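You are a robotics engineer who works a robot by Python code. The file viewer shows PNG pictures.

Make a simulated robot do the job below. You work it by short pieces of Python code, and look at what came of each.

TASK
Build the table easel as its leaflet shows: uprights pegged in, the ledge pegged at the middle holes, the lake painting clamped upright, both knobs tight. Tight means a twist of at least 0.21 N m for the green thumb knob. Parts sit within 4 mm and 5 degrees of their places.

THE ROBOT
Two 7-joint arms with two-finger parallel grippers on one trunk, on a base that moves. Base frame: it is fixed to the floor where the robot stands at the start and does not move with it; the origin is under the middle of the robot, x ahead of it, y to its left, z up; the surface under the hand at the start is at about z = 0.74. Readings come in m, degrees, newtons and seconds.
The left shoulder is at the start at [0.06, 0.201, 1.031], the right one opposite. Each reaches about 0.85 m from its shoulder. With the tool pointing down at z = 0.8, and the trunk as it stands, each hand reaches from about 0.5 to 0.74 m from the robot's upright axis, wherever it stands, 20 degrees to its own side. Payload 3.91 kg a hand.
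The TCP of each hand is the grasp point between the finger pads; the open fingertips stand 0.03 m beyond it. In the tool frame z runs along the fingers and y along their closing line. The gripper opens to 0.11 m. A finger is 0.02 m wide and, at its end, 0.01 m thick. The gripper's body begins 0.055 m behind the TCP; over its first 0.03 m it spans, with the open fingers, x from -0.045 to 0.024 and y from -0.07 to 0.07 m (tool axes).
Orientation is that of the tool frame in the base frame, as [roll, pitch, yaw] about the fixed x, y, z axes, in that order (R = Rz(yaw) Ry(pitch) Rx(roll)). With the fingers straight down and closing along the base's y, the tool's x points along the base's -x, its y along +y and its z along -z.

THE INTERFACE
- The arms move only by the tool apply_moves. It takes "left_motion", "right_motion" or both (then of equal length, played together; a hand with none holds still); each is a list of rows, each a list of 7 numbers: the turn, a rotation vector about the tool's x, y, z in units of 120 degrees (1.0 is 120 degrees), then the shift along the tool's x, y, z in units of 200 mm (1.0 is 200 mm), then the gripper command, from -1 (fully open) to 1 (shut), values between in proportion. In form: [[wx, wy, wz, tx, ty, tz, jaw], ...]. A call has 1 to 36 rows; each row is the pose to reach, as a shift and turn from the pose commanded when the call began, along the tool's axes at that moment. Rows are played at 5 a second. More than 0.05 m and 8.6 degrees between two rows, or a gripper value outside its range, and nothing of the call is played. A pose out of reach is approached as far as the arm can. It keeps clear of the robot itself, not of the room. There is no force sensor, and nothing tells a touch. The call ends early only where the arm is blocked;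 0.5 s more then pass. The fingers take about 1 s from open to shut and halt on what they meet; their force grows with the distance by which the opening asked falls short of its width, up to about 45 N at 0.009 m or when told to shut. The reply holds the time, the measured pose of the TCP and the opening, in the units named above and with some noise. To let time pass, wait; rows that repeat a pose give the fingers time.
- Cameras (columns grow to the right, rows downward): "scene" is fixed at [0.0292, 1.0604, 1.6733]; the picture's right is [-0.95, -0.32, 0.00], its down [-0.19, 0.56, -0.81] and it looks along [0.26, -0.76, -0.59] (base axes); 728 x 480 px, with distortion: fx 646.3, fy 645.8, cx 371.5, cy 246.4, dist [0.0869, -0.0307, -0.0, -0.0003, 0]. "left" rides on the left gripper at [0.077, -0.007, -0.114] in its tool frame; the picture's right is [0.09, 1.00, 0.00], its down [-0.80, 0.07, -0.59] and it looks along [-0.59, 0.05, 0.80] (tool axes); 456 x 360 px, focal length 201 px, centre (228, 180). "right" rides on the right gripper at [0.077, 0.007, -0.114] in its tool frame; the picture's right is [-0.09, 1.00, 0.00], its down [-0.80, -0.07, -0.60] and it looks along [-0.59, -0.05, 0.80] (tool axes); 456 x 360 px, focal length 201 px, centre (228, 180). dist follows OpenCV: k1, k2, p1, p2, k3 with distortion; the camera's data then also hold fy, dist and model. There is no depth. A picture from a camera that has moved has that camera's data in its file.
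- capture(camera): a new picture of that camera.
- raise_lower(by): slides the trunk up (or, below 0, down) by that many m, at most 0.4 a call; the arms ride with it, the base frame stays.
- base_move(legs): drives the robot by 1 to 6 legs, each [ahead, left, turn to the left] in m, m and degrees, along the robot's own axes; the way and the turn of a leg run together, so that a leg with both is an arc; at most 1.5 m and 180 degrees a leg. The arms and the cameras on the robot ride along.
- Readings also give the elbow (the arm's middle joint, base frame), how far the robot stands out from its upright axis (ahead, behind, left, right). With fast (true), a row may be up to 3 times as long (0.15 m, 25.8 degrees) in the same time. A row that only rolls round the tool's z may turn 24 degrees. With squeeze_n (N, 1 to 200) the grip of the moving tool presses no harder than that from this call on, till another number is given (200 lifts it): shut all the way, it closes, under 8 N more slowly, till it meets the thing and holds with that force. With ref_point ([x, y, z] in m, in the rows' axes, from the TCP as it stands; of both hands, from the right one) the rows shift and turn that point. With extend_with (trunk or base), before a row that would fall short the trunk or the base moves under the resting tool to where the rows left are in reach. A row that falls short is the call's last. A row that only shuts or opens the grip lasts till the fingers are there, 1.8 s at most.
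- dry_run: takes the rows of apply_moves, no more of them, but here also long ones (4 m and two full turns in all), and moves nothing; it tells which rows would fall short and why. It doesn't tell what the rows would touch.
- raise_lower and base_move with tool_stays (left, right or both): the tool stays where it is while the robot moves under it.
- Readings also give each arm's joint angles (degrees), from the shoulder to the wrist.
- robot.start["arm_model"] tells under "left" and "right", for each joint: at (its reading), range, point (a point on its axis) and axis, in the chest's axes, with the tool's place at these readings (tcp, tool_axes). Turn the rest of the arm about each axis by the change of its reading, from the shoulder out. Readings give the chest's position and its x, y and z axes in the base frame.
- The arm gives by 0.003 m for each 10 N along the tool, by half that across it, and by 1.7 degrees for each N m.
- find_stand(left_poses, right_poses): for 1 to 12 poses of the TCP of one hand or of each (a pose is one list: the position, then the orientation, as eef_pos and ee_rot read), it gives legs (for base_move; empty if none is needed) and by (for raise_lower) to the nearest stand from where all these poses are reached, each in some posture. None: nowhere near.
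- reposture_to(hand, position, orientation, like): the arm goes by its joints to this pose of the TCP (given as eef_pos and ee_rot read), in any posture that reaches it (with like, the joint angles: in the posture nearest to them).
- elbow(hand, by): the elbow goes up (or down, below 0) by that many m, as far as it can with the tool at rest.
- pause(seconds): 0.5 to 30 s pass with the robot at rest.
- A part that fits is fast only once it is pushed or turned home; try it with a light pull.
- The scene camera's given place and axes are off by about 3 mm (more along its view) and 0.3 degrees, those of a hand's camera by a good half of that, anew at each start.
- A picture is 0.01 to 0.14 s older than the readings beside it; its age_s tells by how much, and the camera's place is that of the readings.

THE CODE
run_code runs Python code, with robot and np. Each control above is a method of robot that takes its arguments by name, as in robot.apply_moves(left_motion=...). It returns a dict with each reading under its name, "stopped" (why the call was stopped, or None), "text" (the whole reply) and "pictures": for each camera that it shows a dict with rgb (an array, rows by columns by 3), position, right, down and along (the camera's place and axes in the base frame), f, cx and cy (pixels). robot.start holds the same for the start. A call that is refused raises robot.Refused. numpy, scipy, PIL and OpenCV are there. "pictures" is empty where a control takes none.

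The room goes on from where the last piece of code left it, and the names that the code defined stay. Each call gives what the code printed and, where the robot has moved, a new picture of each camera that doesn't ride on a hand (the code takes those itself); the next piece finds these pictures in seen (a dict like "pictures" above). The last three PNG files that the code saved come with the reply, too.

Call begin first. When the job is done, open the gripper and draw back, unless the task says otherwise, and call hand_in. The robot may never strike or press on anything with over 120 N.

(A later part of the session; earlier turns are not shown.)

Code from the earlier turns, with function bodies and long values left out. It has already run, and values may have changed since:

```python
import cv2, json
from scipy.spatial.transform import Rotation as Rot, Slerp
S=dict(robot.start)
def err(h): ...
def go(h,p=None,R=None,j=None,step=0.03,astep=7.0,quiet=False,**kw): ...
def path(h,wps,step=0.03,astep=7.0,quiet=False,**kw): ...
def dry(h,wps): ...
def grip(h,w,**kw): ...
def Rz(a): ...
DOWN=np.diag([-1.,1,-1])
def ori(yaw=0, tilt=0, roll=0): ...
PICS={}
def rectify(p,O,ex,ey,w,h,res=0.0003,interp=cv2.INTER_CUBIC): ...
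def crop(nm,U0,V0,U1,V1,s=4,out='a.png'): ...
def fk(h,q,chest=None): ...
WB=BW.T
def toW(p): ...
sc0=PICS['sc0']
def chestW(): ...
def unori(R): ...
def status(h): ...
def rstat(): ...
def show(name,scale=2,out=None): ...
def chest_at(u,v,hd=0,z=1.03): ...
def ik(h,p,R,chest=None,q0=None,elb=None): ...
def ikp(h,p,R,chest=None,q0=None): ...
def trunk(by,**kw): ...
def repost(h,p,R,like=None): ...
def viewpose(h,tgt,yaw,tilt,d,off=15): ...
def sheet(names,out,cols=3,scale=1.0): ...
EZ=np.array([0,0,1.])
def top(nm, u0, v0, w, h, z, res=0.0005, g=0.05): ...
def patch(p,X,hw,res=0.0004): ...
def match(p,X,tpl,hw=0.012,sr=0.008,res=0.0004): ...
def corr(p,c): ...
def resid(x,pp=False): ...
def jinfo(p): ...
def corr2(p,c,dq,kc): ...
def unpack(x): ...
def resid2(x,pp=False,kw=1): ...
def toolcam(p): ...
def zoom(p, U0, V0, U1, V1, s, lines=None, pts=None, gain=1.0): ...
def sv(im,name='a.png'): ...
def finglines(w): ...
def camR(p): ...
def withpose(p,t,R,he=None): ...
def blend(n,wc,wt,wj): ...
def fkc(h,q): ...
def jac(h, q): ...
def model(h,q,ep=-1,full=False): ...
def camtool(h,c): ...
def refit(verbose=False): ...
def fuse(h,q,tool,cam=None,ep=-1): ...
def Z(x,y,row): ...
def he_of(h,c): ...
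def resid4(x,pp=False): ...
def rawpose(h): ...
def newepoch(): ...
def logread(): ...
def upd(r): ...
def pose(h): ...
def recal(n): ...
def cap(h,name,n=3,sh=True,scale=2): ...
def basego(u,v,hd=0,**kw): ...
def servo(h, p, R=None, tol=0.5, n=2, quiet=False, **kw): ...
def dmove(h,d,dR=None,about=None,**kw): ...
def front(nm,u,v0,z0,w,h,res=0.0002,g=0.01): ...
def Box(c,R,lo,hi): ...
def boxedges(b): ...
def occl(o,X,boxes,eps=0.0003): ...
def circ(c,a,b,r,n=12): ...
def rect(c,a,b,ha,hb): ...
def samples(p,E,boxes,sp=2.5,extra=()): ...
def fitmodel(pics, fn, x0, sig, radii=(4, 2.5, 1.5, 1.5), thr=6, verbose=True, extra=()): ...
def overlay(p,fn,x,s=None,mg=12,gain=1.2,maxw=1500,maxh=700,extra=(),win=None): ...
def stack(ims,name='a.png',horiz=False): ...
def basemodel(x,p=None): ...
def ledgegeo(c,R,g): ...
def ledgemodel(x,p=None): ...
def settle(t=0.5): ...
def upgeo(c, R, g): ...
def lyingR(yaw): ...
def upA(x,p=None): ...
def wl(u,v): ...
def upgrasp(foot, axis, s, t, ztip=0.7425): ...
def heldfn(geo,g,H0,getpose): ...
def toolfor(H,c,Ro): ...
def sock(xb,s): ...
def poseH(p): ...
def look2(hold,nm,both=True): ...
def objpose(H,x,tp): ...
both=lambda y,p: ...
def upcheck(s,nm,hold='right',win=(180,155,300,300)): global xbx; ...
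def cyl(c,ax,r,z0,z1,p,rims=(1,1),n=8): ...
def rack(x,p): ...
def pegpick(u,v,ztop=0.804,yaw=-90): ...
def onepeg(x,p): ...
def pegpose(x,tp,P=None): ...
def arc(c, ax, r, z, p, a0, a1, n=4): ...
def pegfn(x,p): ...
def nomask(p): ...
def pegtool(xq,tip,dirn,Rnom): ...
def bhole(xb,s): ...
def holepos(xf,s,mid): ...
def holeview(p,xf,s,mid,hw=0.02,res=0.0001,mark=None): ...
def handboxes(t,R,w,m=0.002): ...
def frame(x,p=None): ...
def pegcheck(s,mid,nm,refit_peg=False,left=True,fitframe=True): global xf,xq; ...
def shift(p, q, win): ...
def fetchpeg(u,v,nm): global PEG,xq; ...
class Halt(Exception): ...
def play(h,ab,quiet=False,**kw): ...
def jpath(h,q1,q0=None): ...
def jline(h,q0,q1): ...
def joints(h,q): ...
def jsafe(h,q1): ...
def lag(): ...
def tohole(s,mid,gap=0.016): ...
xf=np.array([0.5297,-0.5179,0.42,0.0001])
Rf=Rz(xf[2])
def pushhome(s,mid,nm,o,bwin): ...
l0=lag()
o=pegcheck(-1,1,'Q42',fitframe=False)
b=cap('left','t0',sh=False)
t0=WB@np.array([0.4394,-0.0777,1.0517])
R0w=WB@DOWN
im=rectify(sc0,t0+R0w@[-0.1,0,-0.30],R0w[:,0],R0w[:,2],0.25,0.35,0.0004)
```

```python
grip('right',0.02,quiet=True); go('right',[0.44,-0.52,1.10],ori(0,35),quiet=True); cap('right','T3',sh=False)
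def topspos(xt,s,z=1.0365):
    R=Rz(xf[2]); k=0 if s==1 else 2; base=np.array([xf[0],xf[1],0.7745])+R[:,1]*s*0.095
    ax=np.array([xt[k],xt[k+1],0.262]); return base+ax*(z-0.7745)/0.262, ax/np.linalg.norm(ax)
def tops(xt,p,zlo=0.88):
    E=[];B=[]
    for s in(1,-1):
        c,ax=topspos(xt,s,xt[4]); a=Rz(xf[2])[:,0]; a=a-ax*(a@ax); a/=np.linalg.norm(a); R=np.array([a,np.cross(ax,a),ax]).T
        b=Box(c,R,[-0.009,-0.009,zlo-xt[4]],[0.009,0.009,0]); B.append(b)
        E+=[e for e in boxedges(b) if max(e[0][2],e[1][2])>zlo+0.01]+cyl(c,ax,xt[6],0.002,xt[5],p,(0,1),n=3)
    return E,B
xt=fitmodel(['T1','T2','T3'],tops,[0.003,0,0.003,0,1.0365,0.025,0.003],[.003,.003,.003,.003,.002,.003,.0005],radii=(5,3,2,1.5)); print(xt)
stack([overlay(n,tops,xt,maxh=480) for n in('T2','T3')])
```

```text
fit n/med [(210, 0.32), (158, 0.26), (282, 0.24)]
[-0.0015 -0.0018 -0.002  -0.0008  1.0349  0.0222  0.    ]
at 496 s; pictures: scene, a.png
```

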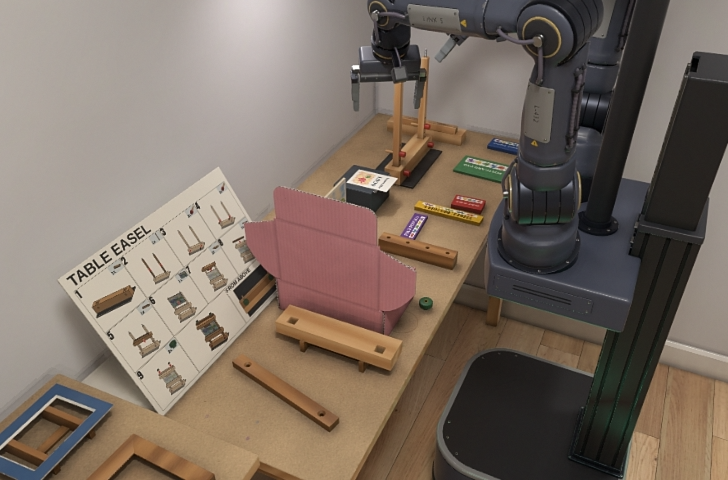

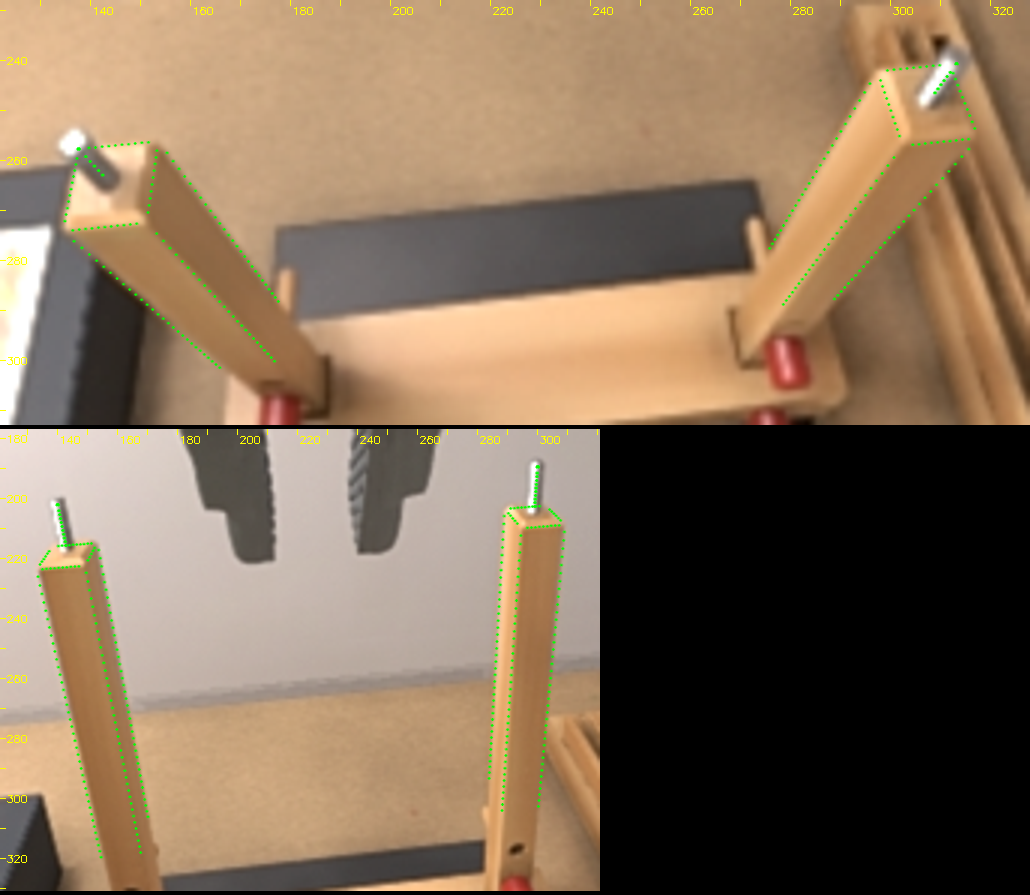

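```python
go('right',[0.40,-0.52,1.14],ori(0,10),quiet=True)
basego(0.035,-0.205,0)
def segdist(P0,P1,Q0,Q1):
    t=np.linspace(0,1,30); A=P0+(P1-P0)*t[:,None]; B=Q0+(Q1-Q0)*t[:,None]; return np.linalg.norm(A[:,None]-B[None],axis=2).min()
def clear(h,q=None):
    p,R,pts,_=fk(h,q if q is not None else S[h+'_joint angles'],chestW())
    return [round(segdist(pts[3],pts[5],topspos(xt,s,0.79)[0],topspos(xt,s,1.06)[0]),3) for s in(1,-1)]
grip('right',0.074,quiet=True)
go('right',[0.50,-0.70,1.14],ori(0,0)); rstat(); print(clear('right'))
go('right',[0.585,-0.73,0.98],ori(0,0)); rstat(); print(clear('right'))
go('right',[0.585,-0.73,0.92],ori(0,0)); rstat(); print(clear('right'))
cap('right','G4')
LG=np.array([0.1252,0.018,0.0336,0.0336,0.095,0.0094,0.0103,0.0139,0.0254,0.0315,0.0528,0.1045])
xl=fitmodel(['G4'],ledgemodel,np.concatenate([[0.56,-0.738,90],LG]),[.005,.005,1]+[0]*12,radii=(5,3,2,1.5)); print(xl[:3])
stack([overlay('G4',ledgemodel,xl)])
```

```text
(new stand)
robot W [ 0.0405 -0.207 ] 0.0 chest z 1.0642 [-0.509, 0.081] [0.465, 0.287, 0.362, 0.391]
right W [ 0.4998 -0.7028  1.1374] z [-0.002 -0.003 -1.   ] y [-0.003  1.    -0.003] w 0.0742 err [-0.2 -2.8 -2.6] [-0.2  0.1  0.2] q [41.0, 25.1, 29.3, 57.1, -31.7, 94.3, -19.0] elb [ 0.203 -0.601  1.321]
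robot W [ 0.0404 -0.2069] 0.0 chest z 1.0648 [-0.509, 0.081] [0.512, 0.287, 0.362, 0.552]
[np.float64(0.388), np.float64(0.298)]
right W [ 0.584  -0.7329  0.9791] z [-0.002 -0.003 -1.   ] y [-0.004  1.    -0.003] w 0.0742 err [-1.  -2.9 -0.9] [-0.2  0.1  0.2] q [38.9, 47.4, 26.6, 46.6, -38.4, 82.5, -18.8] elb [ 0.288 -0.632  1.23 ]
robot W [ 0.0404 -0.2069] 0.0 chest z 1.0645 [-0.509, 0.081] [0.596, 0.287, 0.362, 0.583]
[np.float64(0.307), np.float64(0.165)]
right W [ 0.5824 -0.7295  0.9174] z [-0.003 -0.003 -1.   ] y [-0.004  1.    -0.003] w 0.0742 err [-2.6  0.5 -2.6] [-0.2  0.2  0.2] q [40.6, 50.6, 24.9, 51.8, -38.9, 74.3, -17.0] elb [ 0.292 -0.639  1.207]
robot W [ 0.0404 -0.2069] 0.0 chest z 1.0645 [-0.509, 0.081] [0.594, 0.287, 0.362, 0.579]
[np.float64(0.29), np.float64(0.125)]
fit n/med [(248, 0.34)]
[ 0.5586 -0.7388 89.9092]
at 508 s; pictures: scene, G4.png, a.png
```

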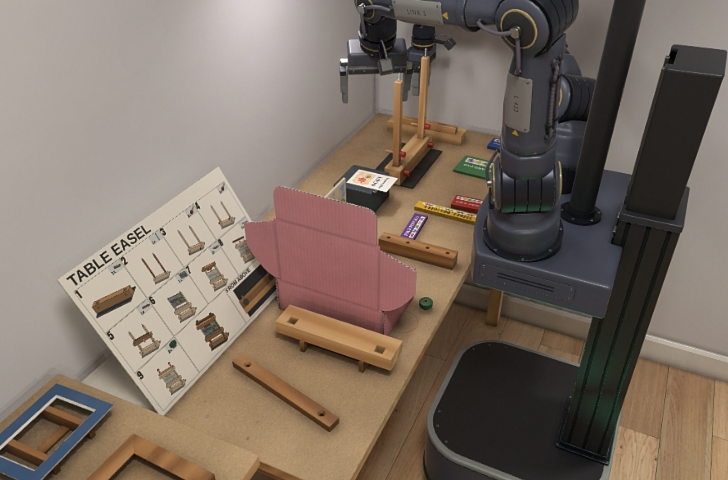

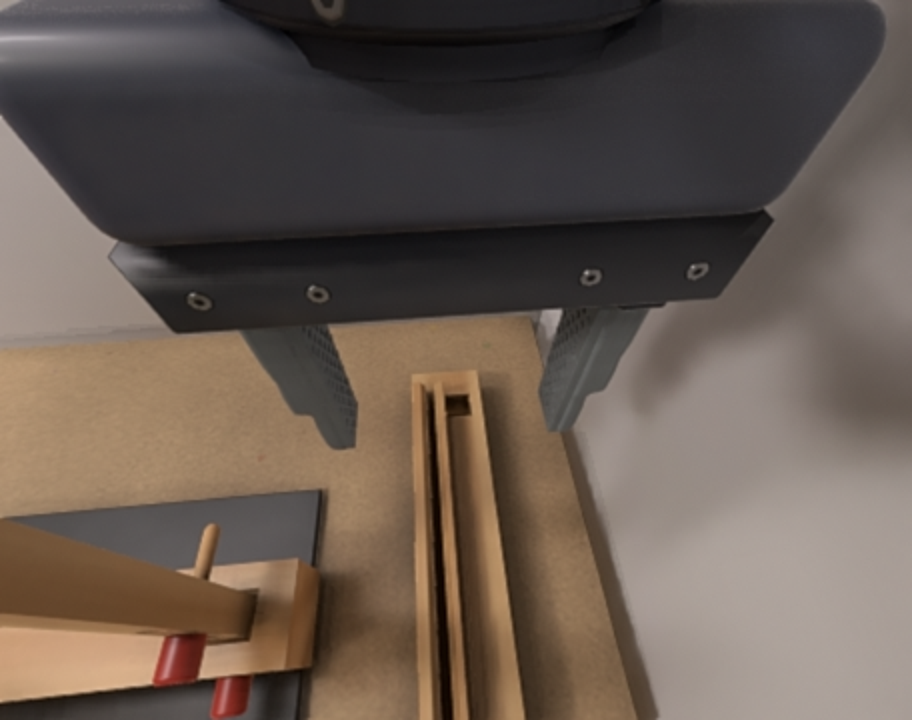

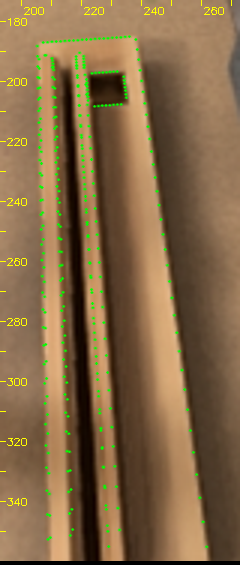

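```python
Rl=Rz(xl[2]); cl=np.array([xl[0],xl[1],0.74])
tp=cl+Rl[:,0]*0.0078-Rl[:,1]*0.027+EZ*0.045; R=ori(xl[2]-90,0); print(tp)
servo('right',tp+[0,0,0.065],R,n=1); print(clear('right'))
dmove('right',tp+[0,0,0.03]-pose('right')[0],step=0.015); print(clear('right'))
if min(clear('right'))<0.08: raise Halt()
dmove('right',tp-pose('right')[0],step=0.01); print(clear('right'))
grip('right',0.0,squeeze_n=200)
p=cap('right','G5',sh=False)
xl5=fitmodel(['G5'],ledgemodel,xl,[.001,.002,0.5]+[0]*12); print(xl5[:3])
t,Rt=p['tool']; HELD=(Rt.T@(np.array([xl[0],xl5[1],0.74])-t),Rt.T@Rz(xl5[2])); print(HELD)
dmove('right',[0,0,0.02],step=0.005,quiet=True); dmove('right',[-0.01,0,0.15]); print(clear('right'))
cap('right','G6')
```

```text
[ 0.5856 -0.7311  0.785 ]
right W [ 0.5881 -0.7321  0.8505] z [ 0.004  0.001 -1.   ] y [0.004 1.    0.001] w 0.0742 err [-0.4 -0.5 -2.2] [-0.1 -0.1  0.1] q [42.3, 57.5, 25.3, 50.7, -41.6, 68.6, -16.0] elb [ 0.311 -0.651  1.171]
[np.float64(0.281), np.float64(0.1)]
right W [ 0.5867 -0.7307  0.8167] z [ 0.003  0.001 -1.   ] y [0.004 1.    0.001] w 0.0742 err [ 0.6 -0.2 -0.6] [-0.1 -0.   0.1] q [42.7, 60.6, 24.2, 50.6, -42.1, 65.4, -15.8] elb [ 0.311 -0.653  1.153]
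[np.float64(0.277), np.float64(0.095)]
right W [ 0.5849 -0.7315  0.7857] z [ 0.005  0.001 -1.   ] y [0.004 1.    0.001] w 0.0742 err [-0.  -0.5  0.2] [-0.2 -0.1  0.1] q [43.2, 63.6, 23.2, 50.0, -42.5, 62.5, -15.9] elb [ 0.315 -0.654  1.136]
[np.float64(0.277), np.float64(0.096)]
right W [ 0.585  -0.7311  0.7849] z [ 0.003  0.002 -1.   ] y [0.005 1.    0.002] w 0.0506 err [ 0.1 -0.1 -0.7] [-0.1  0.   0. ] q [43.1, 63.8, 23.1, 49.8, -42.4, 62.6, -15.9] elb [ 0.318 -0.655  1.134]
fit n/med [(135, 0.64)]
[ 0.5586 -0.739  89.5477]
(array([ 0.0265, -0.008 ,  0.0447]), array([[-0.0031,  1.    , -0.0021],
       [ 1.    ,  0.0031,  0.0019],
       [ 0.0019, -0.0021, -1.    ]]))
right W [ 0.5754 -0.7328  0.9569] z [ 0.005  0.002 -1.   ] y [0.003 1.    0.002] w 0.0506 err [ 0.5 -1.9  1.4] [-0.1 -0.1  0.1] q [41.0, 47.0, 26.6, 51.3, -38.1, 78.3, -17.6] elb [ 0.283 -0.637  1.227]
[np.float64(0.306), np.float64(0.152)]
at 515 s; pictures: scene, G6.png
```

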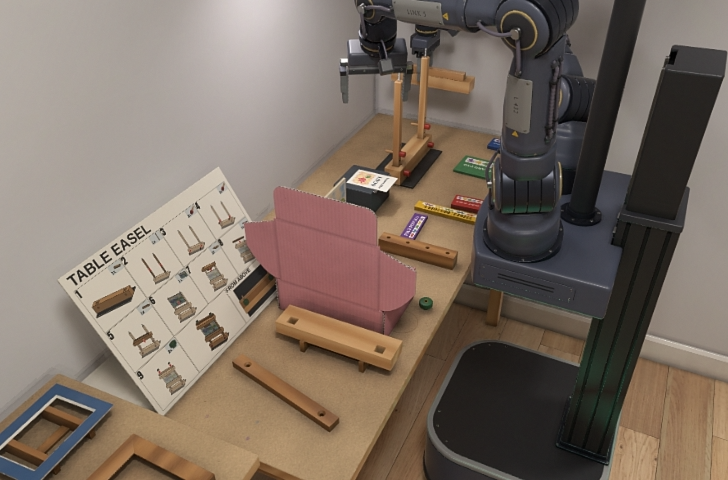

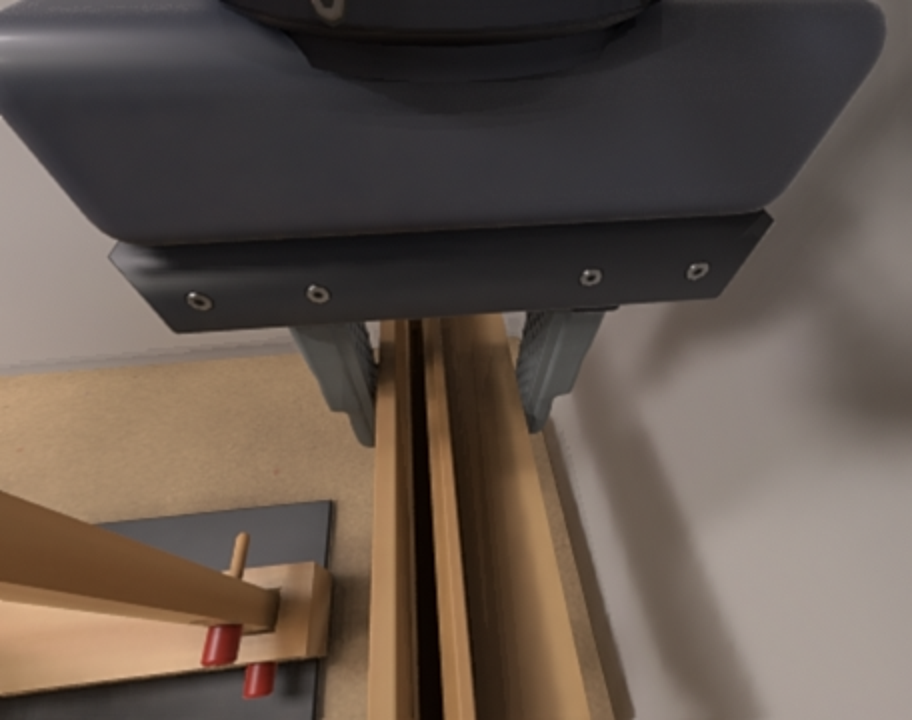

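```python
def topmid(z): return (topspos(xt,1,z)[0]+topspos(xt,-1,z)[0])/2
dd=topspos(xt,1)[0]-topspos(xt,-1)[0]; yawT=np.degrees(np.arctan2(dd[1],dd[0]))-90; print(yawT,np.linalg.norm(dd))
tpf,Rf_=toolfor(HELD,topmid(1.035)+[0,0,0.045],Rz(180+yawT)); print(tpf,unori(Rf_))
wps=[([0.53,-0.725,1.14],ori(0,0)),([0.52,-0.53,1.14],ori(0,0)),([0.52,-0.50,1.14],Rf_),(tpf,Rf_)]
r=dry('right',wps)
if 'every row' not in r['text']: raise Halt()
go('left',[0.38,0.0,1.16],ori(-60,20),quiet=True)
path('right',wps[:2],step=0.025); path('right',wps[2:],step=0.02); rstat()
path('left',[([0.48,-0.15,1.08],ori(-85,55)),([0.50,-0.27,1.04],ori(-88,66))])
a,b=look2('right','M1'); show('M1x'); show('M1o')
```

```text
0.26458518205390646 0.18903916191332926
[ 0.5198 -0.4928  1.1247] [90.4  0.1  0.1]
every row is in reach
right W [ 0.5224 -0.5309  1.1383] z [-0.002 -0.002 -1.   ] y [-0.004  1.    -0.002] w 0.0506 err [ 2.4 -0.9 -1.7] [-0.1  0.1  0.2] q [25.7, 22.4, 34.3, 72.7, -32.4, 91.0, 6.7] elb [ 0.212 -0.569  1.341]
right W [ 0.5196 -0.4936  1.1235] z [-0.004  0.002 -1.   ] y [-1.    -0.004  0.004] w 0.0506 err [-0.2 -0.7 -1.3] [ 0.   0.1 -0.2] q [31.4, 25.6, 48.8, 77.7, -38.1, 90.9, -73.4] elb [ 0.219 -0.585  1.324]
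robot W [ 0.0404 -0.2069] 0.0 chest z 1.064 [-0.509, 0.081] [0.541, 0.287, 0.476, 0.454]
left W [ 0.501  -0.268   1.0382] z [ 0.033 -0.914 -0.404] y [0.999 0.035 0.003] w 0.1101 err [ 1.   2.  -1.8] [-0.1 -0.2 -0. ] q [-39.7, 43.8, -37.2, 102.3, 84.6, 68.5, -132.1] elb [ 0.278 -0.06   1.343]
at 527 s; pictures: scene, M1x.png, M1o.png
```

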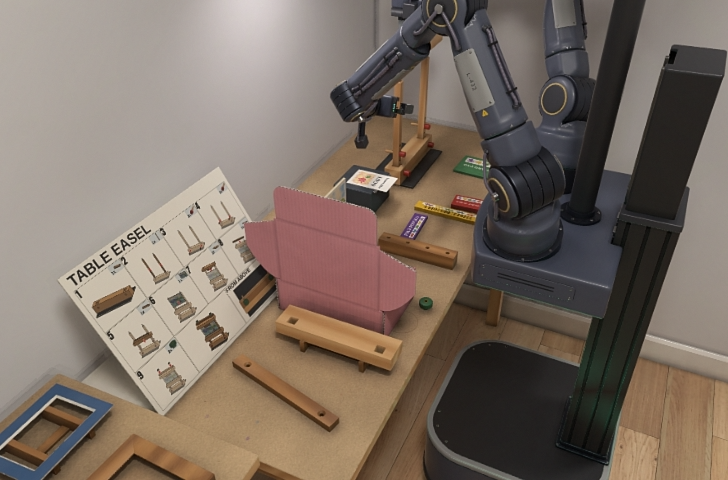

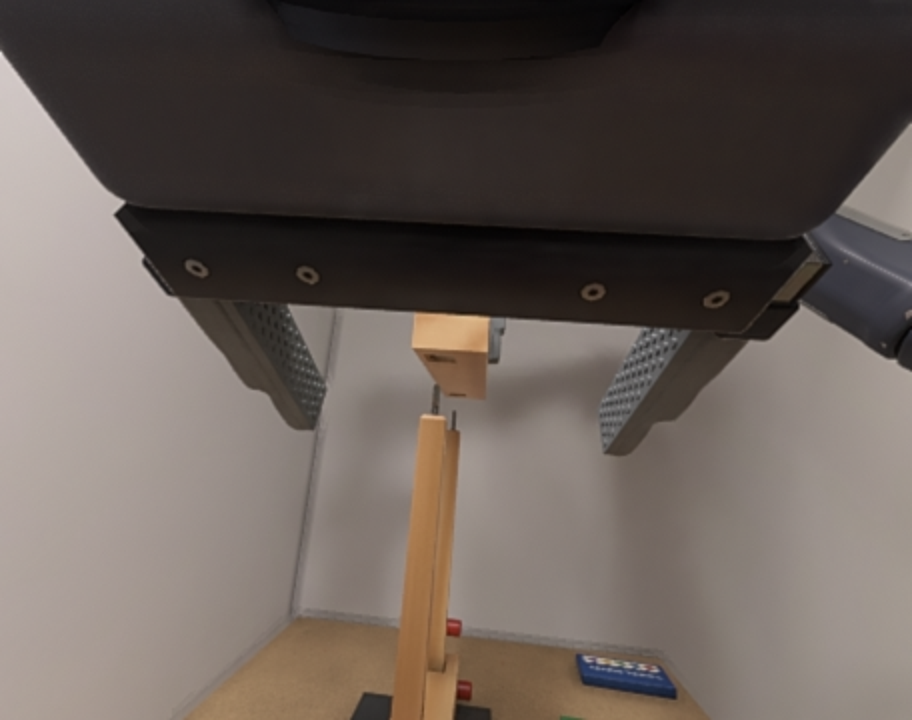

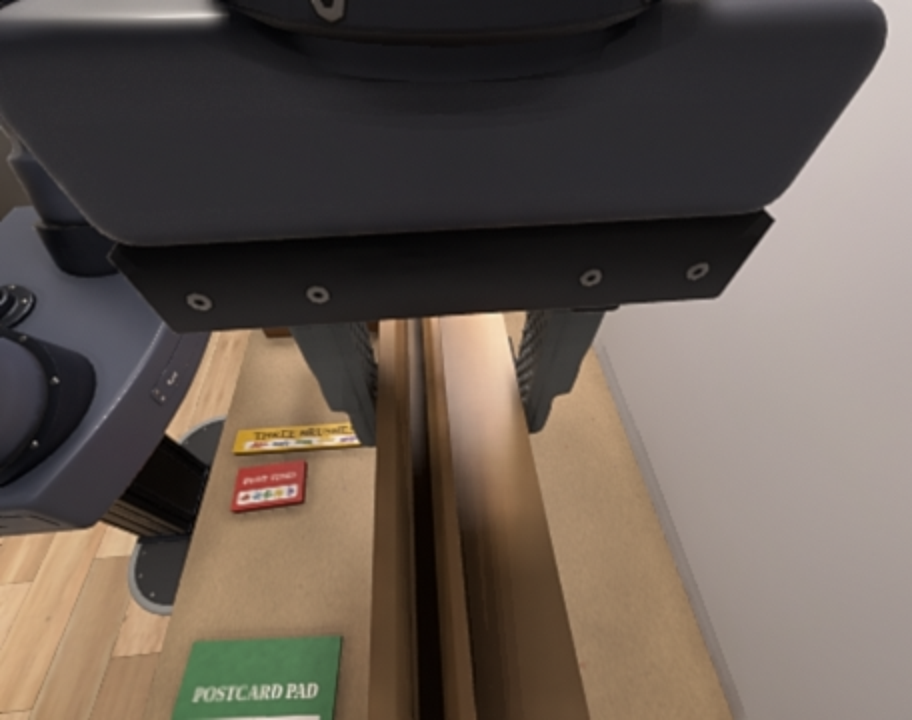

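```python
go('left',[0.42,-0.36,1.04],ori(-48,66))
a2,b2=look2('right','M2')
def ledgeunder(c,R,g):
    E,B=ledgegeo(c,R,g); 
    for s in(1,-1): E+=rect(c+R[:,1]*s*g[4],R[:,0],R[:,1],0.0115,0.0115)
    return E,B
def relfit(pics,geo,g,H,sig=(.002,.001,.001,.3,.5,.3),own=None):
    global xt
    fn=heldfn(geo,g,H,poseH); ex=fn(np.zeros(6),pics[0])[1]
    xt=fitmodel(pics,lambda x,p:tops(x,p,0.95),np.concatenate([xt[:5],[0.024,0.0028]]),[.002,.002,.002,.002,.001,0,0],radii=(3,2,1.2),extra=ex)
    x=fitmodel(pics+(own or []),fn,np.zeros(6),sig,radii=(3,2,1.2),extra=tops(xt,pics[0])[1])
    c,Ro=objpose(H,x,pics[-1]['hp']); print('xt',xt[:5],'slip',x)
    offs=[]
    for s in(1,-1):
        hole=c-Ro[:,1]*s*0.095; o=hole-topspos(xt,s,xt[4])[0]; offs.append(o); print(s,'hole-top mm',(o*1000).round(1))
    print('tilt deg',np.degrees(Rot.from_matrix(Ro@Rz(180+xf[2]).T).as_rotvec()).round(2))
    both=lambda y,p:(fn(x,p)[0]+tops(xt,p,0.98)[0],fn(x,p)[1]+tops(xt,p,0.98)[1])
    stack([overlay(p,both,None,maxw=900,maxh=750,mg=6) for p in pics],'a.png',True); return x,np.array(offs)
x,offs=relfit([b,b2],ledgeunder,LG,HELD)
```

```text
left W [ 0.4218 -0.3593  1.0399] z [ 0.607 -0.68  -0.411] y [ 0.745  0.667 -0.002] w 0.1101 err [ 1.8  0.7 -0.1] [ 0.1  0.3 -0.2] q [-84.9, 45.3, -45.0, 125.4, 160.7, 34.4, -150.6] elb [ 0.118 -0.15   1.369]
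fit n/med [(127, 0.25), (177, 0.2)]
fit n/med [(82, 0.3), (143, 0.18)]
xt [-0.0006 -0.0014 -0.0006 -0.0027  1.0354] slip [ 0.0006  0.     -0.0017  0.0719  0.2426 -0.226 ]
1 hole-top mm [-1.1 -0.8 43.8]
-1 hole-top mm [-1.8  0.5 44.4]
tilt deg [-0.17  0.03 -0.21]
at 529 s; pictures: scene, a.png
```

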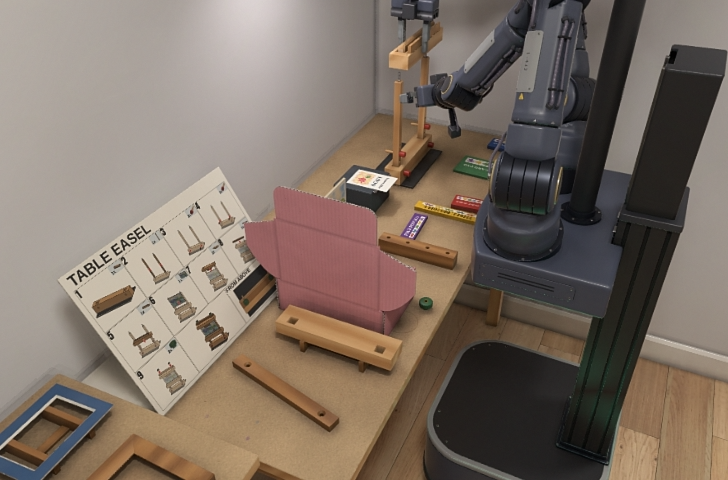

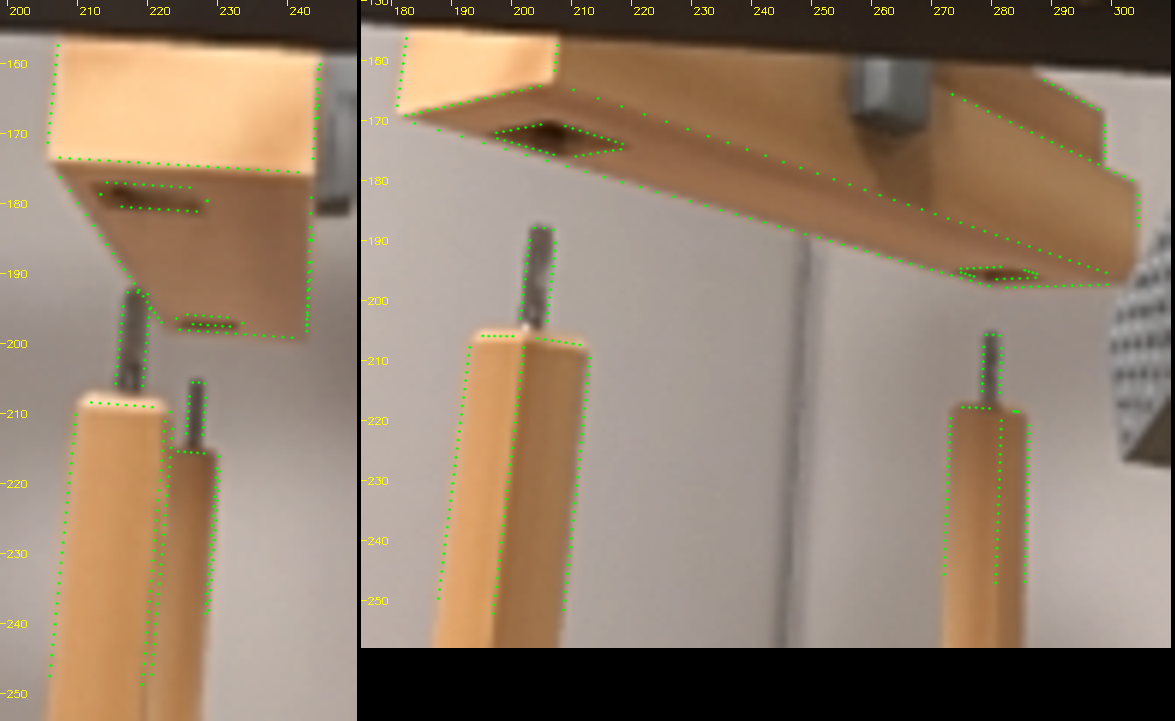

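```python
print(LG, xf, xt)
print(HELD)
print(pose('right'), pose('left'))
```

```text
[0.1252 0.018  0.0336 0.0336 0.095  0.0094 0.0103 0.0139 0.0254 0.0315 0.0528 0.1045] [ 0.5297 -0.5179  0.42    0.0001] [-0.0006 -0.0014 -0.0006 -0.0027  1.0354  0.024   0.0028]
(array([ 0.0265, -0.008 ,  0.0447]), array([[-0.0031,  1.    , -0.0021],
       [ 1.    ,  0.0031,  0.0019],
       [ 0.0019, -0.0021, -1.    ]]))
(array([ 0.5197, -0.4932,  1.1226]), array([[ 0.0027, -1.    , -0.0037],
       [-1.    , -0.0027,  0.0034],
       [-0.0034,  0.0037, -1.    ]])) (array([ 0.4217, -0.3594,  1.0402]), array([[-0.2755,  0.7453,  0.6072],
       [ 0.3049,  0.6667, -0.6801],
       [-0.9117, -0.0022, -0.411 ]]))
at 529 s; pictures: none, as the robot has not moved
```

```python
dmove('right',[0.0014,0.0002,-0.033],step=0.012)
settle()
a,b=look2('right','lg5')
x,offs=relfit([b],ledgeunder,LG,HELD,own=[a])
show('lg5x'); show('lg5o')
```

```text
right W [ 0.5227 -0.4922  1.0911] z [-0.003  0.003 -1.   ] y [-1.    -0.005  0.003] w 0.0506 err [ 1.5  0.4 -0.6] [ 0.1  0.1 -0.2] q [32.2, 27.1, 47.6, 81.5, -39.1, 86.0, -72.3] elb [ 0.225 -0.587  1.318]
fit n/med [(157, 0.14)]
fit n/med [(197, 0.2), (115, 0.51)]
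xt [ 0.0056 -0.005   0.001  -0.0034  1.0362] slip [ 0.0004 -0.0001 -0.0009 -0.1324  0.0064 -0.1837]
1 hole-top mm [-4.2  3.4 11.1]
-1 hole-top mm [-0.3  1.8 10.8]
tilt deg [ 0.07  0.22 -0.22]
at 531 s; pictures: scene, a.png, lg5x.png, lg5o.png
```

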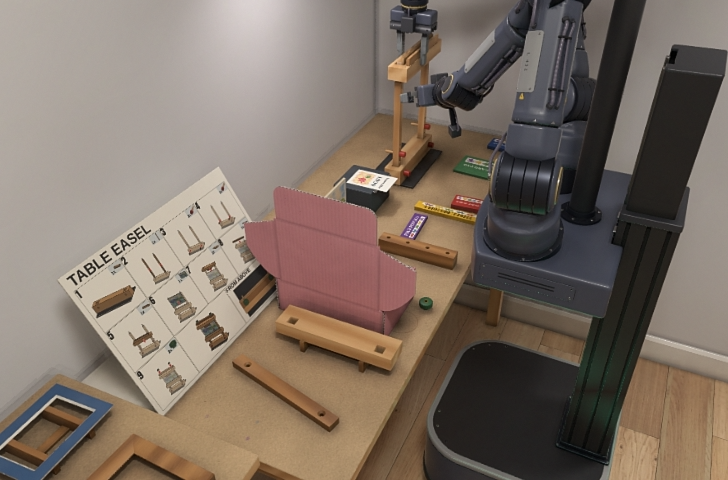

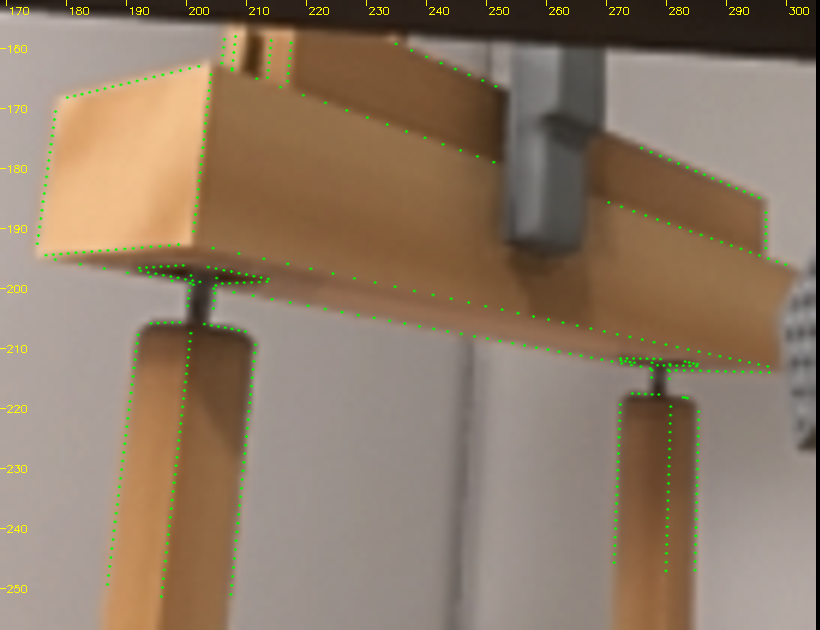

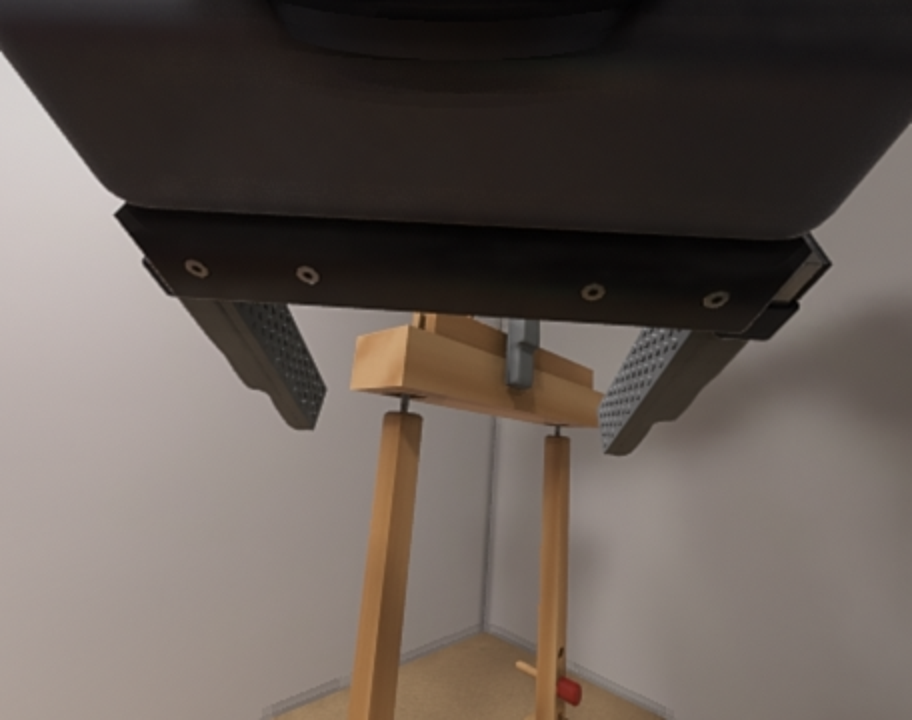

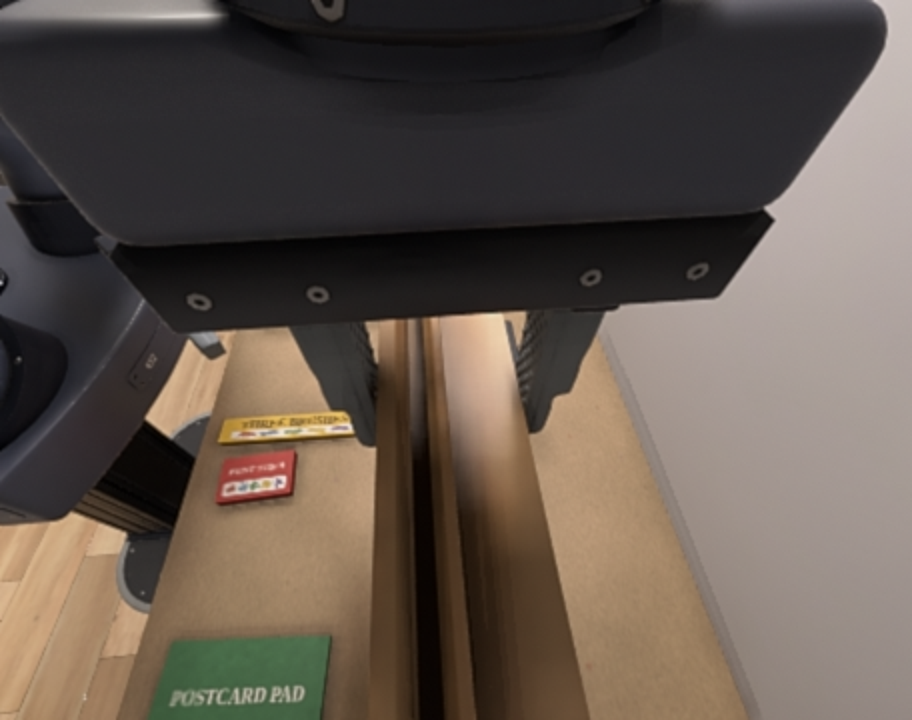

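```python
b1=b
xt=np.array([-0.0006,-0.0014,-0.0006,-0.0027,1.0354,0.024,0.0028])
path('left',[(np.array([0.42,-0.31,1.04]),ori(-65,66),None),(np.array([0.50,-0.27,1.04]),ori(-88,66),None)])
settle()
a2,b2=look2('right','lg6')
x,offs=relfit([b1,b2],ledgeunder,LG,HELD,own=[a2])
print(pose('right')[0], a['hp'][0])
```

```text
left W [ 0.5009 -0.2713  1.0384] z [ 0.026 -0.912 -0.409] y [1.    0.028 0.002] w 0.1101 err [ 0.9 -1.3 -1.6] [ 0.2 -0.1 -0.4] q [-43.6, 46.1, -42.7, 102.0, 87.1, 72.0, -132.0] elb [ 0.272 -0.085  1.342]
fit n/med [(162, 0.28), (115, 0.22)]
fit n/med [(196, 0.2), (100, 0.36), (121, 0.55)]
xt [-0.0012  0.0004 -0.0007 -0.0006  1.0358] slip [ 0.0001  0.     -0.0008 -0.1653  0.0823 -0.359 ]
1 hole-top mm [ 1.9 -1.6 11.8]
-1 hole-top mm [ 1.1 -0.6 11.8]
tilt deg [-0.    0.21 -0.06]
[ 0.5223 -0.4927  1.0916] [ 0.5226 -0.4928  1.091 ]
at 533 s; pictures: scene, a.png
```

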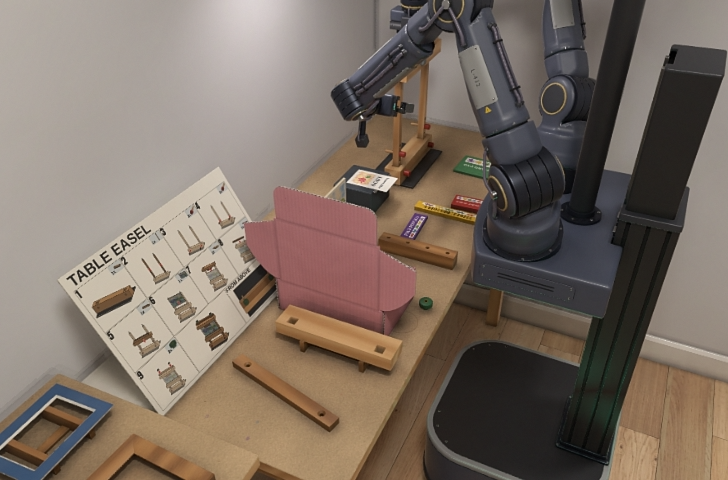

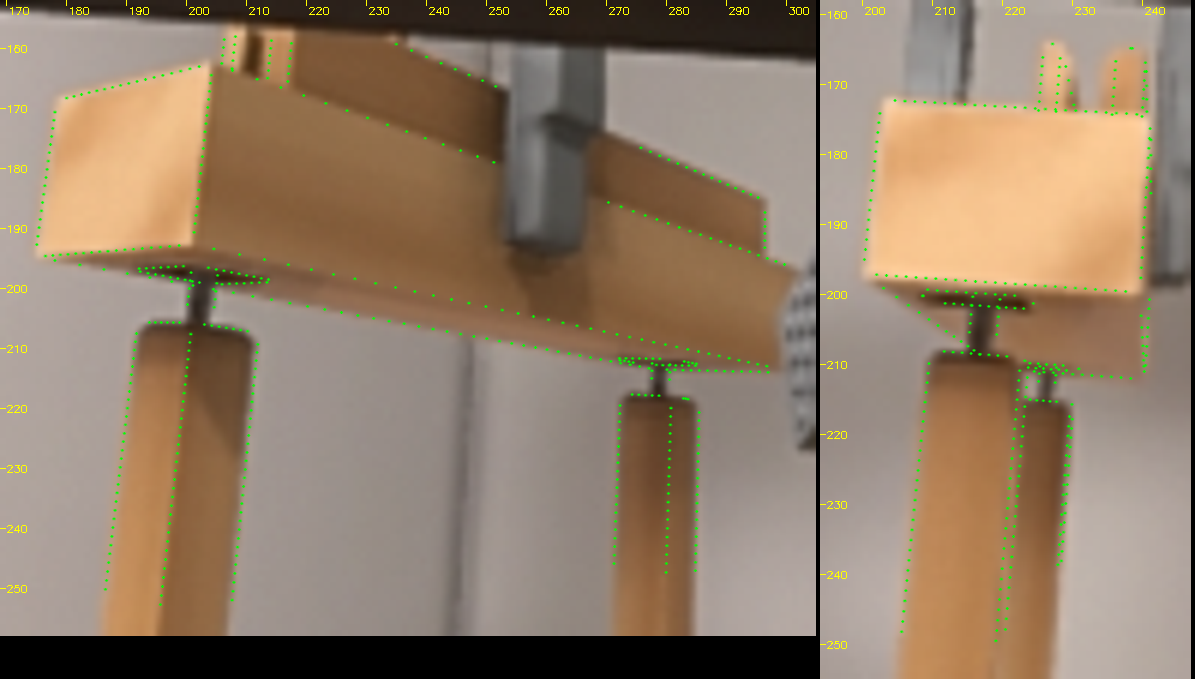

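```python
dmove('right',[-0.0011,0.0007,-0.008],step=0.004)
for i in range(4):
    dmove('right',[0,0,-0.005],step=0.0025)
    e=err('right')[0]
    if e[2]>2.5: print('resist'); break
settle()
a2,b2=look2('right','lg7')
x,offs=relfit([b2],ledgeunder,LG,HELD,own=[a2])
```

```text
right W [ 0.5208 -0.4923  1.0837] z [-0.003  0.004 -1.   ] y [-1.    -0.002  0.003] w 0.0506 err [ 0.7 -0.4 -0. ] [ 0.1  0.  -0.3] q [32.8, 27.0, 47.4, 82.9, -39.1, 84.6, -72.0] elb [ 0.224 -0.593  1.318]
right W [ 0.5204 -0.4931  1.0792] z [-0.003  0.003 -1.   ] y [-1.    -0.003  0.003] w 0.0506 err [ 0.3 -1.1  0.5] [ 0.1  0.1 -0.3] q [33.1, 27.1, 47.3, 83.5, -39.3, 83.9, -72.0] elb [ 0.223 -0.59   1.32 ]
right W [ 0.5201 -0.4919  1.0743] z [-0.004  0.004 -1.   ] y [-1.    -0.004  0.004] w 0.0506 err [-0.   0.   0.5] [ 0.1  0.1 -0.2] q [34.2, 27.8, 48.9, 84.3, -40.2, 83.6, -71.1] elb [ 0.224 -0.594  1.314]
right W [ 0.5207 -0.4916  1.0687] z [-0.003  0.004 -1.   ] y [-1.    -0.004  0.003] w 0.0506 err [ 0.6  0.3 -0.1] [ 0.1  0.  -0.2] q [34.3, 28.1, 48.7, 84.8, -40.5, 82.8, -70.9] elb [ 0.228 -0.595  1.316]
right W [ 0.5201 -0.4921  1.0641] z [-0.003  0.004 -1.   ] y [-1.    -0.004  0.003] w 0.0506 err [-0.  -0.2  0.4] [ 0.1  0.1 -0.2] q [34.5, 28.3, 48.5, 85.4, -40.7, 82.1, -70.8] elb [ 0.227 -0.594  1.314]
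fit n/med [(79, 0.21)]
fit n/med [(94, 0.27), (113, 0.43)]
xt [-0.0016  0.0004 -0.0017 -0.0007  1.0354] slip [-0.0004 -0.0001 -0.0022 -0.1444  1.0239 -0.367 ]
1 hole-top mm [ -0.1  -0.6 -15.4]
-1 hole-top mm [  0.    0.6 -12.4]
tilt deg [-0.91  0.21  0.01]
at 538 s; pictures: scene, a.png
```

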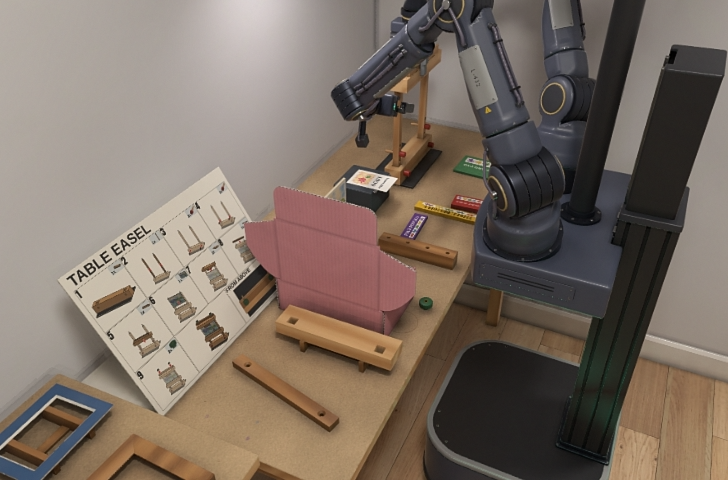

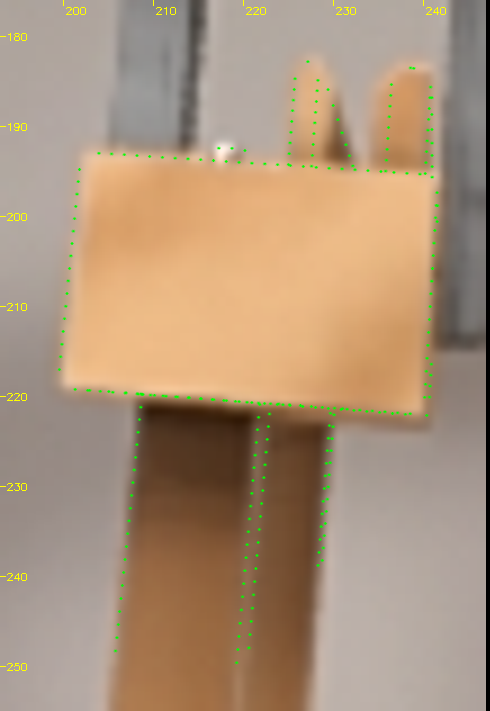

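```python
for i in range(7):
    dmove('right',[0.0,0,-0.012],step=0.004)
    e=err('right')[0]
    if e[2]>2.5 or np.linalg.norm(e[:2])>2.2: print('resist'); break
print(clear('right'))
settle()
a2,b2=look2('right','lg8'); show('lg8x'); show('lg8o')
```

```text
right W [ 0.5201 -0.4925  1.052 ] z [-0.003  0.003 -1.   ] y [-1.    -0.003  0.003] w 0.0506 err [-0.1 -0.5  0.3] [ 0.1  0.1 -0.3] q [34.8, 28.9, 47.9, 86.7, -41.3, 80.3, -70.3] elb [ 0.227 -0.598  1.31 ]
right W [ 0.5208 -0.4926  1.0392] z [-0.004  0.004 -1.   ] y [-1.    -0.004  0.004] w 0.0506 err [ 0.7 -0.6 -0.5] [ 0.1  0.1 -0.2] q [35.0, 29.8, 47.3, 87.8, -42.0, 78.6, -69.9] elb [ 0.235 -0.599  1.306]
right W [ 0.5204 -0.4911  1.0268] z [-0.005  0.003 -1.   ] y [-1.    -0.005  0.005] w 0.0506 err [ 0.3  0.8 -0.9] [ 0.1  0.2 -0.2] q [35.1, 30.5, 46.7, 89.1, -42.7, 76.9, -69.3] elb [ 0.233 -0.599  1.306]
right W [ 0.5211 -0.4923  1.0153] z [-0.004  0.004 -1.   ] y [-1.    -0.002  0.004] w 0.0506 err [ 0.9 -0.4 -0.5] [ 0.1  0.1 -0.3] q [35.3, 31.3, 46.0, 90.0, -43.4, 75.2, -68.8] elb [ 0.239 -0.602  1.301]
right W [ 0.5197 -0.4927  1.0037] z [-0.003  0.004 -1.   ] y [-1.    -0.004  0.003] w 0.0506 err [-0.4 -0.8 -0. ] [ 0.1  0.1 -0.2] q [35.6, 31.9, 45.4, 91.2, -44.1, 73.5, -68.5] elb [ 0.239 -0.6    1.299]
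right W [ 0.5201 -0.4934  0.9918] z [-0.004  0.003 -1.   ] y [-1.    -0.004  0.004] w 0.0506 err [ 0.  -1.5  0.1] [ 0.   0.1 -0.2] q [35.7, 32.8, 44.7, 92.0, -45.0, 72.0, -68.0] elb [ 0.243 -0.604  1.296]
right W [ 0.5196 -0.4918  0.979 ] z [-0.004  0.004 -1.   ] y [-1.    -0.005  0.004] w 0.0506 err [-0.5  0.2 -0.7] [ 0.1  0.1 -0.2] q [35.6, 33.8, 43.9, 93.1, -45.9, 70.2, -67.2] elb [ 0.248 -0.606  1.292]
[np.float64(0.143), np.float64(0.176)]
at 545 s; pictures: scene, lg8x.png, lg8o.png
```

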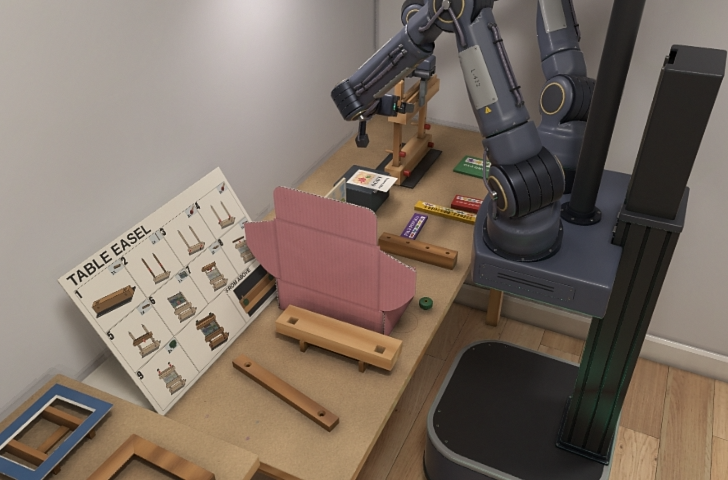

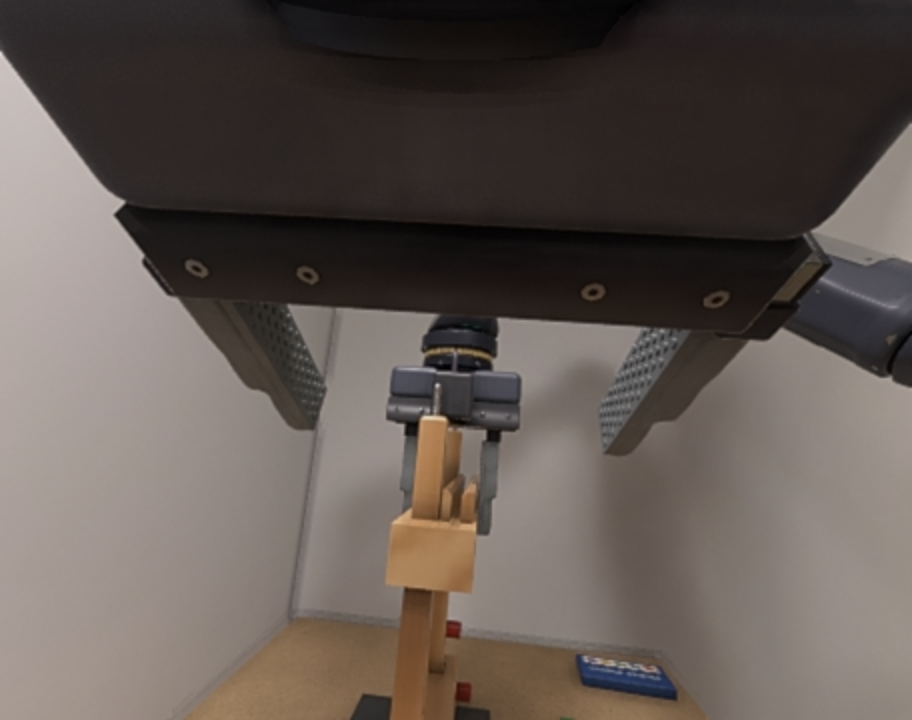

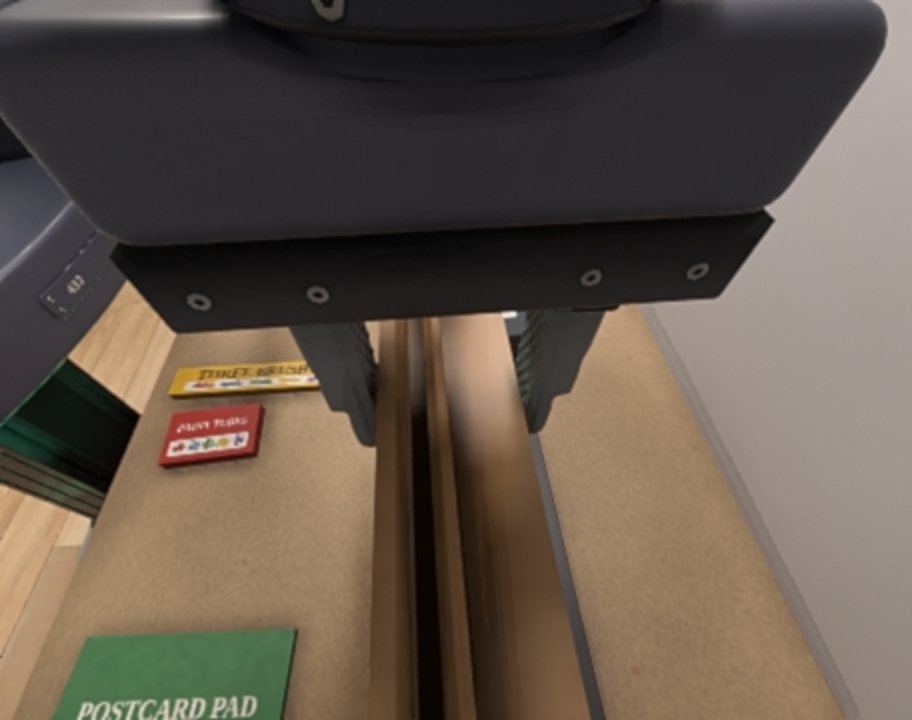

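```python
path('left',[(np.array([0.44,-0.28,1.06]),ori(-70,66),None),(np.array([0.37,-0.33,1.07]),ori(-50,66),None)])
settle()
a2,b2=look2('right','lg9'); sv(zoom(b2,170,150,320,290,6,gain=1.3),'a.png')
```

```text
left W [ 0.3697 -0.3289  1.0702] z [ 0.589 -0.7   -0.405] y [ 0.764  0.645 -0.003] w 0.1101 err [-0.3  1.1  0.2] [-0.2  0.1  0.2] q [-100.8, 37.2, -57.2, 134.7, 156.2, 32.0, -146.4] elb [ 0.056 -0.102  1.387]
at 547 s; pictures: scene, a.png
```

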